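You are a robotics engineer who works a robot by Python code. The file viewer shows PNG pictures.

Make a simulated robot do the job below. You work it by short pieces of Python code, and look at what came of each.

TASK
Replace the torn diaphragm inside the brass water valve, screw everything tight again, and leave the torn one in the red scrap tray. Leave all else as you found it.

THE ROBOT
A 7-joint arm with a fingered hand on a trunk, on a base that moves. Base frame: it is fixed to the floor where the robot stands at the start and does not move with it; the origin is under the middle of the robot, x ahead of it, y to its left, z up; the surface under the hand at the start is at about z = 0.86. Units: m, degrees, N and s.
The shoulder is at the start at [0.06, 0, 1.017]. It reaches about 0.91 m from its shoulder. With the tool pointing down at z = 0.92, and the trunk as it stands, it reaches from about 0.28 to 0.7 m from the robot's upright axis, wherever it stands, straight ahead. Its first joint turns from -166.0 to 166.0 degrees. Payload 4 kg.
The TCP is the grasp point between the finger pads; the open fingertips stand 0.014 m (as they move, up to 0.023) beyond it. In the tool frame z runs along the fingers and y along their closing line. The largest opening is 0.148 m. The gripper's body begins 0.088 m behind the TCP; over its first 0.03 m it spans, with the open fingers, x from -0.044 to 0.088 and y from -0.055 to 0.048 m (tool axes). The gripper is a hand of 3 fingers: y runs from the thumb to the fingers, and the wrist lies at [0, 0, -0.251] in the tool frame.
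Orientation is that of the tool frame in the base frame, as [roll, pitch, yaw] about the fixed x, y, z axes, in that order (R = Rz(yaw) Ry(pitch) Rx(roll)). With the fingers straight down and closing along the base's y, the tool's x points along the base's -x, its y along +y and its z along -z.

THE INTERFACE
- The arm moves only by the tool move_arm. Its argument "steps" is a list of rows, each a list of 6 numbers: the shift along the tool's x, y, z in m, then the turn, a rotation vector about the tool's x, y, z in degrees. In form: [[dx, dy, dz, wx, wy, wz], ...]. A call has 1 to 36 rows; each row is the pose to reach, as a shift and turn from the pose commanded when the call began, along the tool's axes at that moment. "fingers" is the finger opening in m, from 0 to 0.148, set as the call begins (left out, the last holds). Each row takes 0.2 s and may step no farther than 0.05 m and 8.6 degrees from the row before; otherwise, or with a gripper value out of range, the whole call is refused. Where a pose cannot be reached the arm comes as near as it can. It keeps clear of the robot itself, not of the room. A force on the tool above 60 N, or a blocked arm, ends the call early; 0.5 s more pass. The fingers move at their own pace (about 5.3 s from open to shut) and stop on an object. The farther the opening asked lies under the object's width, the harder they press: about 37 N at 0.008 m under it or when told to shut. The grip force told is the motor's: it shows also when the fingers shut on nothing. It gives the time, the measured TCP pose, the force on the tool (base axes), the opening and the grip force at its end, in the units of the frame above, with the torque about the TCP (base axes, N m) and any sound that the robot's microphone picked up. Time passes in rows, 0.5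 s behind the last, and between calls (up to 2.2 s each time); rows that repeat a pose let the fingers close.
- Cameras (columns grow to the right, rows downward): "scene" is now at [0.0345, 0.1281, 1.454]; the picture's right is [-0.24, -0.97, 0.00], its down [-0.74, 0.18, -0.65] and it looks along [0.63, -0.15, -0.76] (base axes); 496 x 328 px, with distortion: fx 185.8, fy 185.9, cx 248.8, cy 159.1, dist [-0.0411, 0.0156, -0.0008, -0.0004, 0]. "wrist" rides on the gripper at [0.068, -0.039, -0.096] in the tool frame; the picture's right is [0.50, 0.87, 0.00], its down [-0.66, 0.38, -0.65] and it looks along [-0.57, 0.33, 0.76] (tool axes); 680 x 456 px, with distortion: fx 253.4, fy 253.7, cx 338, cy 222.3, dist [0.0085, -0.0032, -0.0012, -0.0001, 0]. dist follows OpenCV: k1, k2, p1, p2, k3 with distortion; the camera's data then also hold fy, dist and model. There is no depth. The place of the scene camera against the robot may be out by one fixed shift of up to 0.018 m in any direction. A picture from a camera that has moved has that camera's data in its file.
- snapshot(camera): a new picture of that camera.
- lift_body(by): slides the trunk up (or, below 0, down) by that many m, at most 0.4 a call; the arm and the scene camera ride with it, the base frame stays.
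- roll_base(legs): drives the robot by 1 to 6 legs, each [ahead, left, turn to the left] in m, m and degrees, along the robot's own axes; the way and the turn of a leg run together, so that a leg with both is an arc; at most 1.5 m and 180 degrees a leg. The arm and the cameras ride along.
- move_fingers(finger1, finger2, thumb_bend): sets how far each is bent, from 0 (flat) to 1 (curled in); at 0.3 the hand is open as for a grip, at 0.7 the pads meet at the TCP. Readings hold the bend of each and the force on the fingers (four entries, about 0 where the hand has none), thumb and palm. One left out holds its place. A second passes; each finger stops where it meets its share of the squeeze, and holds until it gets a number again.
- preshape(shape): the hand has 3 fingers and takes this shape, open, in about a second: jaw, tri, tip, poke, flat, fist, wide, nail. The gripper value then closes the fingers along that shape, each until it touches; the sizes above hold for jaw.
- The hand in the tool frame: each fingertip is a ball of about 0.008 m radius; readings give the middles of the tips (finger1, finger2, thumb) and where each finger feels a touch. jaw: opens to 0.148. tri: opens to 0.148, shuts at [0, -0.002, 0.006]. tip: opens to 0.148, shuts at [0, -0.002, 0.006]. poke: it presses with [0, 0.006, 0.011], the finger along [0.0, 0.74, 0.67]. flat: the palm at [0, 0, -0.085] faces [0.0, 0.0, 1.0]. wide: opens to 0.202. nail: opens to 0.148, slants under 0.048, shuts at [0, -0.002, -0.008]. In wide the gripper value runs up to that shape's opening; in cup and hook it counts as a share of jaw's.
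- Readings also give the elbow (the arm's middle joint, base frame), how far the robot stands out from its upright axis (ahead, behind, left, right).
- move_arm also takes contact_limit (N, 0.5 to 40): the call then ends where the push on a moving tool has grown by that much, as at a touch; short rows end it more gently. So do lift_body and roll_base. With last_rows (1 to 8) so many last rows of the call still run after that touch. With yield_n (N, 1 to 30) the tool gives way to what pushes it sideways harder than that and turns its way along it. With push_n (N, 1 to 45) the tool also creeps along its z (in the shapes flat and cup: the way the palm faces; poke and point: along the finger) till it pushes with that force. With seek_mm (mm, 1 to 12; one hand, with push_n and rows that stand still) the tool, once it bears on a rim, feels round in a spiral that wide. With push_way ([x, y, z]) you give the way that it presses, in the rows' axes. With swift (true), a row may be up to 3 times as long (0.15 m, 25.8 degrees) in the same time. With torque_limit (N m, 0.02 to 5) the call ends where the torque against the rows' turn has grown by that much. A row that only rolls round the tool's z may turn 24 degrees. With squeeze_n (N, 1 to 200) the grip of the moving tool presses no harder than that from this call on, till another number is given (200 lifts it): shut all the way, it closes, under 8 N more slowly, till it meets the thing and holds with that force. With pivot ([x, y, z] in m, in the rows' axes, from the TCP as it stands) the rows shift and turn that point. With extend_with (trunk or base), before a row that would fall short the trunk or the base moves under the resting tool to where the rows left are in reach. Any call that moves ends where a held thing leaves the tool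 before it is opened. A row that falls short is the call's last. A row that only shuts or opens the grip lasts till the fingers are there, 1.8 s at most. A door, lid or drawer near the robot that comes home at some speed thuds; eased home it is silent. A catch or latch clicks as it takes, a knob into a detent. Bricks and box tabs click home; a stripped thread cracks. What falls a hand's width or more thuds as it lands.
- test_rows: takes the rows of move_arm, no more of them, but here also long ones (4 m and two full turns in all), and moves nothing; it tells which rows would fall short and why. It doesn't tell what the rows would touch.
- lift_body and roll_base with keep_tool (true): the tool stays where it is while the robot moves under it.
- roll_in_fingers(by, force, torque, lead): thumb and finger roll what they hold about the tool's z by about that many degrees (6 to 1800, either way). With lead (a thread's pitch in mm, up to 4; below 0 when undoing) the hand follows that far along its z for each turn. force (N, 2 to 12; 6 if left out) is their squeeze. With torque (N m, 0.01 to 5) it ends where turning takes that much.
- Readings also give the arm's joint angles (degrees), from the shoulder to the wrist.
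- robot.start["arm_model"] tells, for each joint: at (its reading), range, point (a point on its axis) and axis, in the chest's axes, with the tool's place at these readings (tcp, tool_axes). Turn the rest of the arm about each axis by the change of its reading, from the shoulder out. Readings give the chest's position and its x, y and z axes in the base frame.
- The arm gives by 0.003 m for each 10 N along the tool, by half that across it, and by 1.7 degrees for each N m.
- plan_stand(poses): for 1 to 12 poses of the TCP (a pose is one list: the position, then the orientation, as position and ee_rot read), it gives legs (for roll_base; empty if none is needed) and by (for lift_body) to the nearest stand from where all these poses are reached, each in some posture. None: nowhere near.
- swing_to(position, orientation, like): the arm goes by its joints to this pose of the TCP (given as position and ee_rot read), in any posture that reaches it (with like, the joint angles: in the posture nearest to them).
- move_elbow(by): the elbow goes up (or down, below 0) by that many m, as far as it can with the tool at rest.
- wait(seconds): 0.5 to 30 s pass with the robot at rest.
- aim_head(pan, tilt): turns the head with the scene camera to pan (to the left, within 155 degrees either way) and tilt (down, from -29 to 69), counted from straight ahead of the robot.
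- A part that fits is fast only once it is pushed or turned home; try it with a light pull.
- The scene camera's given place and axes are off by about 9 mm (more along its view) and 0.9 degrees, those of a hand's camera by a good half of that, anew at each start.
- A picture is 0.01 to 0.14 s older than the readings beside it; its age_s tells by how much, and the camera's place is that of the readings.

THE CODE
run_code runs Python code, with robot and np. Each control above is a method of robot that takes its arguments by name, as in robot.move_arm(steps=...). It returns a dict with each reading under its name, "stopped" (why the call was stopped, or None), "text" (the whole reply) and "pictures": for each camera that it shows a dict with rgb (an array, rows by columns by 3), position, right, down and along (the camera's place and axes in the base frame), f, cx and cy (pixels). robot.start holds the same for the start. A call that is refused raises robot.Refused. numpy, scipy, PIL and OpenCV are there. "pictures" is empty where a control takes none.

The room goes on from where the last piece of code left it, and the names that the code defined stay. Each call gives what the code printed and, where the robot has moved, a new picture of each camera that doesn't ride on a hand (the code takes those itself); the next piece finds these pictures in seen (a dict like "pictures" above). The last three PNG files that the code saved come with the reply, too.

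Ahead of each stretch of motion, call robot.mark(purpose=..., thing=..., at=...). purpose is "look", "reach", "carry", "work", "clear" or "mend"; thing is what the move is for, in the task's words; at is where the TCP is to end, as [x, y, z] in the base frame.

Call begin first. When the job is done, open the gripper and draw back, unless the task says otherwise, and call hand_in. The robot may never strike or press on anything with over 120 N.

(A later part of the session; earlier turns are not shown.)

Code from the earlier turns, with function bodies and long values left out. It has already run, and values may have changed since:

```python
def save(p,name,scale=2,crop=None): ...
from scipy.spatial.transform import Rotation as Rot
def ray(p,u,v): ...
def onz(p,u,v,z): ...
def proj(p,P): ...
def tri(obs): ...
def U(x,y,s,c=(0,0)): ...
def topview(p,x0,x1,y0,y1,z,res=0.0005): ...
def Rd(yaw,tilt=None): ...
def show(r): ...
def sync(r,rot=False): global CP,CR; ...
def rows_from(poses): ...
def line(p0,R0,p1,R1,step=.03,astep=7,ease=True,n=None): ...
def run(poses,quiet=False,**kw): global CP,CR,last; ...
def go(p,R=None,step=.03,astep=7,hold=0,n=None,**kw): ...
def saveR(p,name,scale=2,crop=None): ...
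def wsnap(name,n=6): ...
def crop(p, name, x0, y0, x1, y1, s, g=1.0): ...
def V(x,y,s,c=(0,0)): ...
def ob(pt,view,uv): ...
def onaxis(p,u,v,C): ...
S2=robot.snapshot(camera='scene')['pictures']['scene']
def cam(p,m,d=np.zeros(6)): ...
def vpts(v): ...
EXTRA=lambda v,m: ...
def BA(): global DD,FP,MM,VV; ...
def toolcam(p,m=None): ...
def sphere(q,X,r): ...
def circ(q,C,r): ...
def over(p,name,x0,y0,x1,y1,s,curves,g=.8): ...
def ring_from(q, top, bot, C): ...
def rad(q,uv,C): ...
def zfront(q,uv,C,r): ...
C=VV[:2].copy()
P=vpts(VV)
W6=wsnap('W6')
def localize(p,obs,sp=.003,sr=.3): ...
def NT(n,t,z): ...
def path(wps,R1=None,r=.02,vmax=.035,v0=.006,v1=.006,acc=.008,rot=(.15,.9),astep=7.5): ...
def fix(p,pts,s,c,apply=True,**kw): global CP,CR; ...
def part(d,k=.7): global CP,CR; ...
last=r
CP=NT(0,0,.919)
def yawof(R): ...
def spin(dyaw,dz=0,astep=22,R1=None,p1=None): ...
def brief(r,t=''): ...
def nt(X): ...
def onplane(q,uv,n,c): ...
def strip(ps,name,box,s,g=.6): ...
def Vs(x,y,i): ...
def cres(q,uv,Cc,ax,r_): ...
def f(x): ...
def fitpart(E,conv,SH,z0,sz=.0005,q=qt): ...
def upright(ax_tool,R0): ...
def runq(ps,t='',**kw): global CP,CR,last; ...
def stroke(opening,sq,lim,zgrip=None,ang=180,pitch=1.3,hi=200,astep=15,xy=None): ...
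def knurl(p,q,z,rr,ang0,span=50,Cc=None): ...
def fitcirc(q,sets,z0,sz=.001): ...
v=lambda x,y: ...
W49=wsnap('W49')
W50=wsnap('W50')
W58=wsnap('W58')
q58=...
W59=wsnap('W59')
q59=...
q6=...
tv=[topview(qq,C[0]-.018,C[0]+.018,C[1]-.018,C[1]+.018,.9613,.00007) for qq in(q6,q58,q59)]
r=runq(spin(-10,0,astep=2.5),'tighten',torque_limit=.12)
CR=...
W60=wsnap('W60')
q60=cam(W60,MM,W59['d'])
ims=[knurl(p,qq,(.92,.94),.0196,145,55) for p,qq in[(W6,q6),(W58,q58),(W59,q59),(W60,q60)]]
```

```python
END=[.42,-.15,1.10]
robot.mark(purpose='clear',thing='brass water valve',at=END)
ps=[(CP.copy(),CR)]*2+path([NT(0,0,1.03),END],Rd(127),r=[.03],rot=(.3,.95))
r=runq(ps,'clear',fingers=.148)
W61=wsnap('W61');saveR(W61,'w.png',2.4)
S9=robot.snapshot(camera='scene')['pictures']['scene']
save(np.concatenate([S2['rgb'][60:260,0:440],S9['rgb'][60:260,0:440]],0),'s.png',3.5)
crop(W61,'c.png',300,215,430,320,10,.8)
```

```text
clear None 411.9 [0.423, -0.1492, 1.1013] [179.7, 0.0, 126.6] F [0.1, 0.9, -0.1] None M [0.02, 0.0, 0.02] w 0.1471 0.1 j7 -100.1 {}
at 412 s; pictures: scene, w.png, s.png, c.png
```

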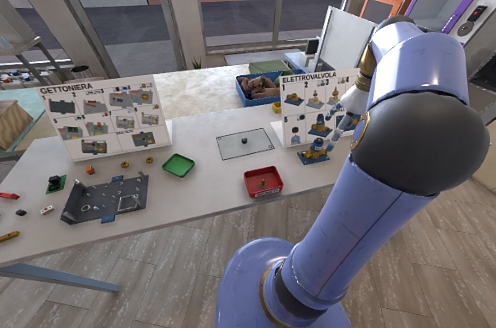

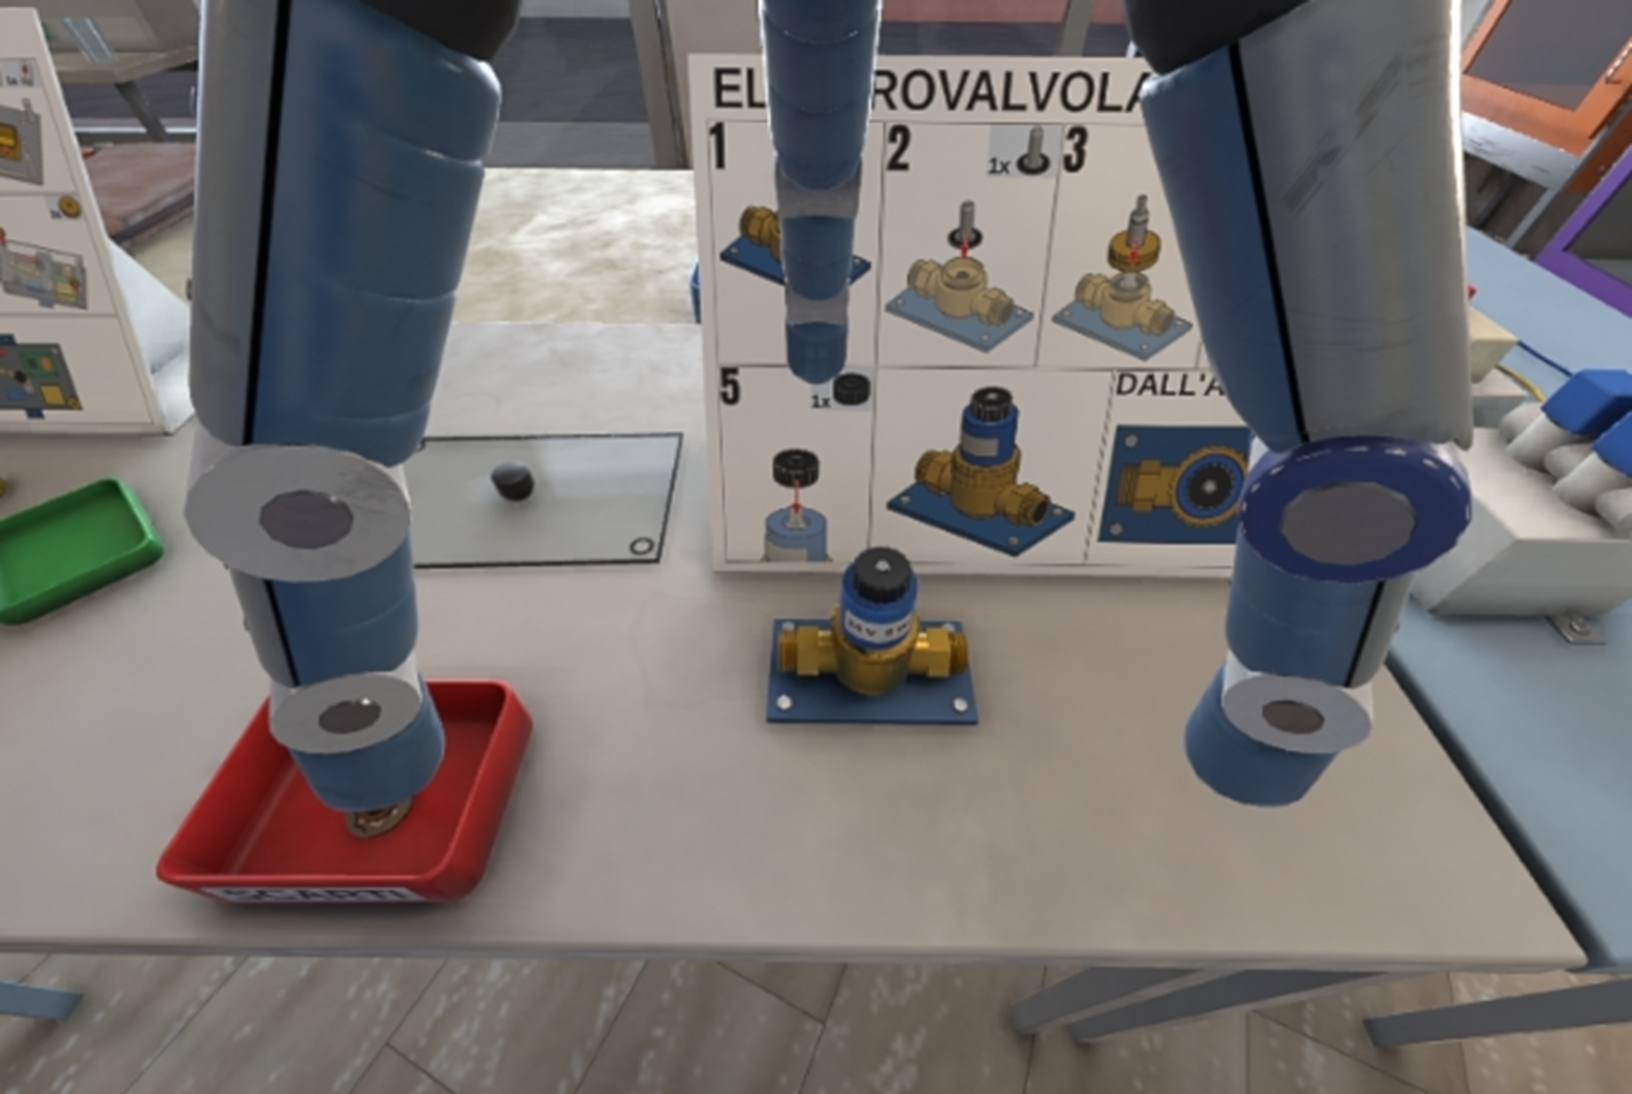

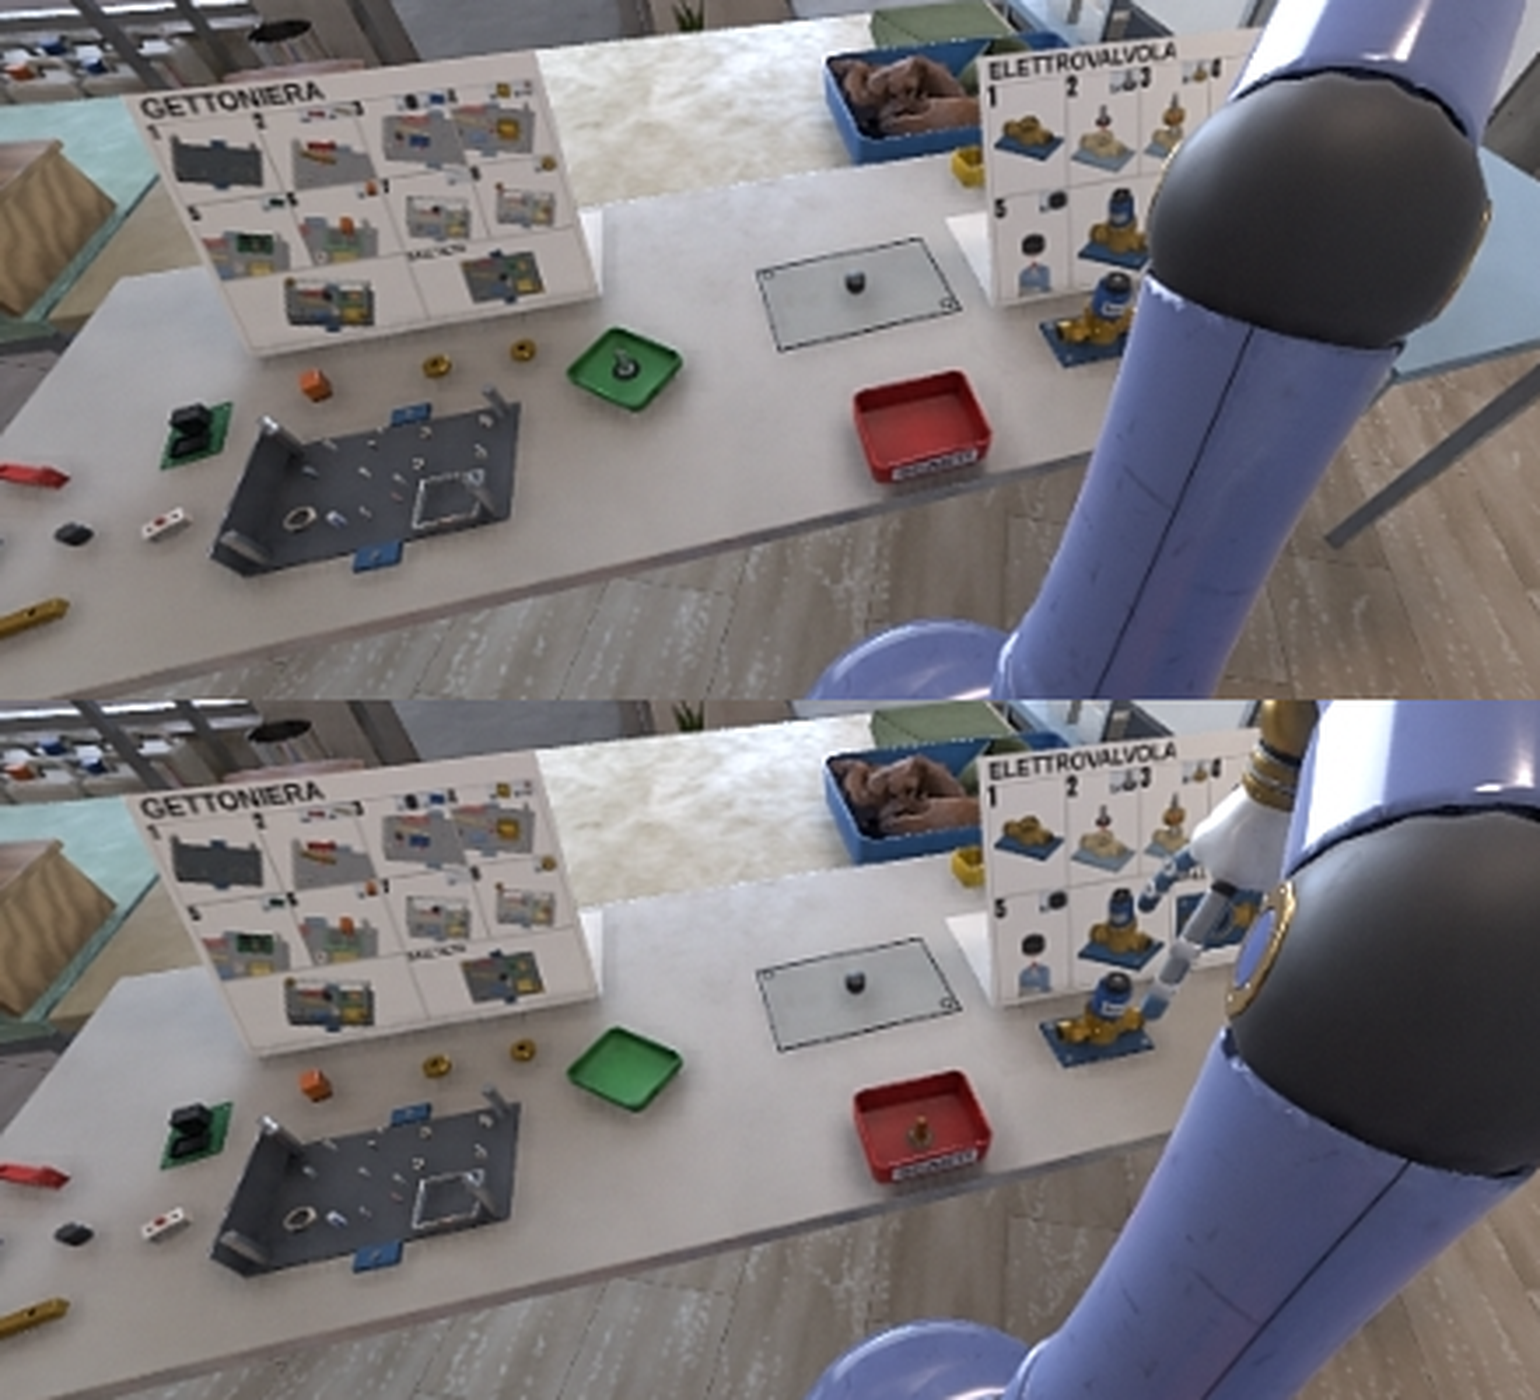

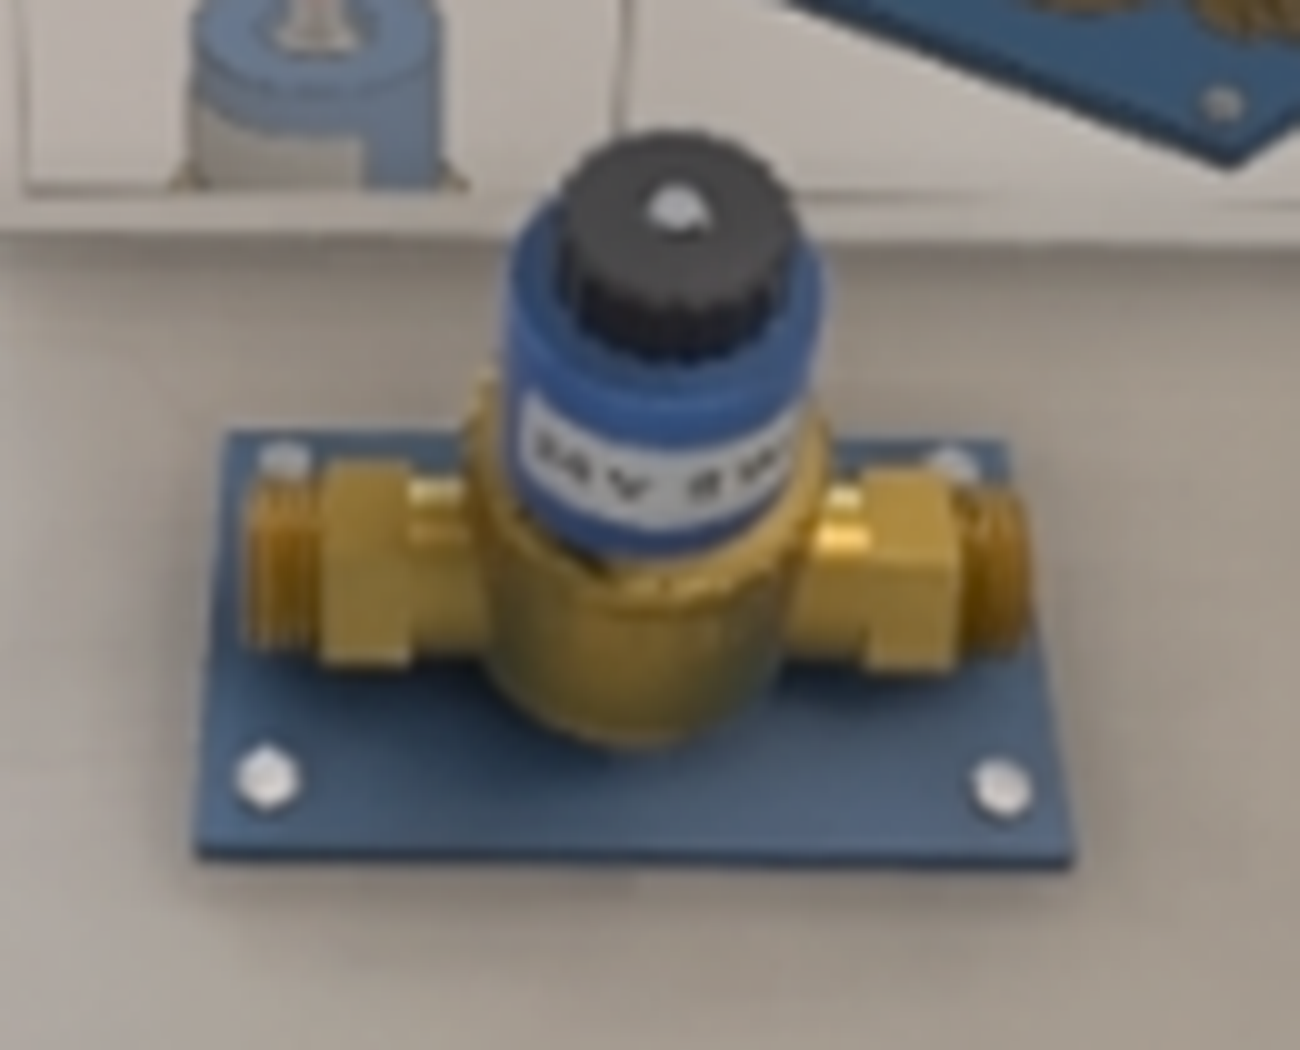

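Request:
hand_in()

```text
Handed in.
```

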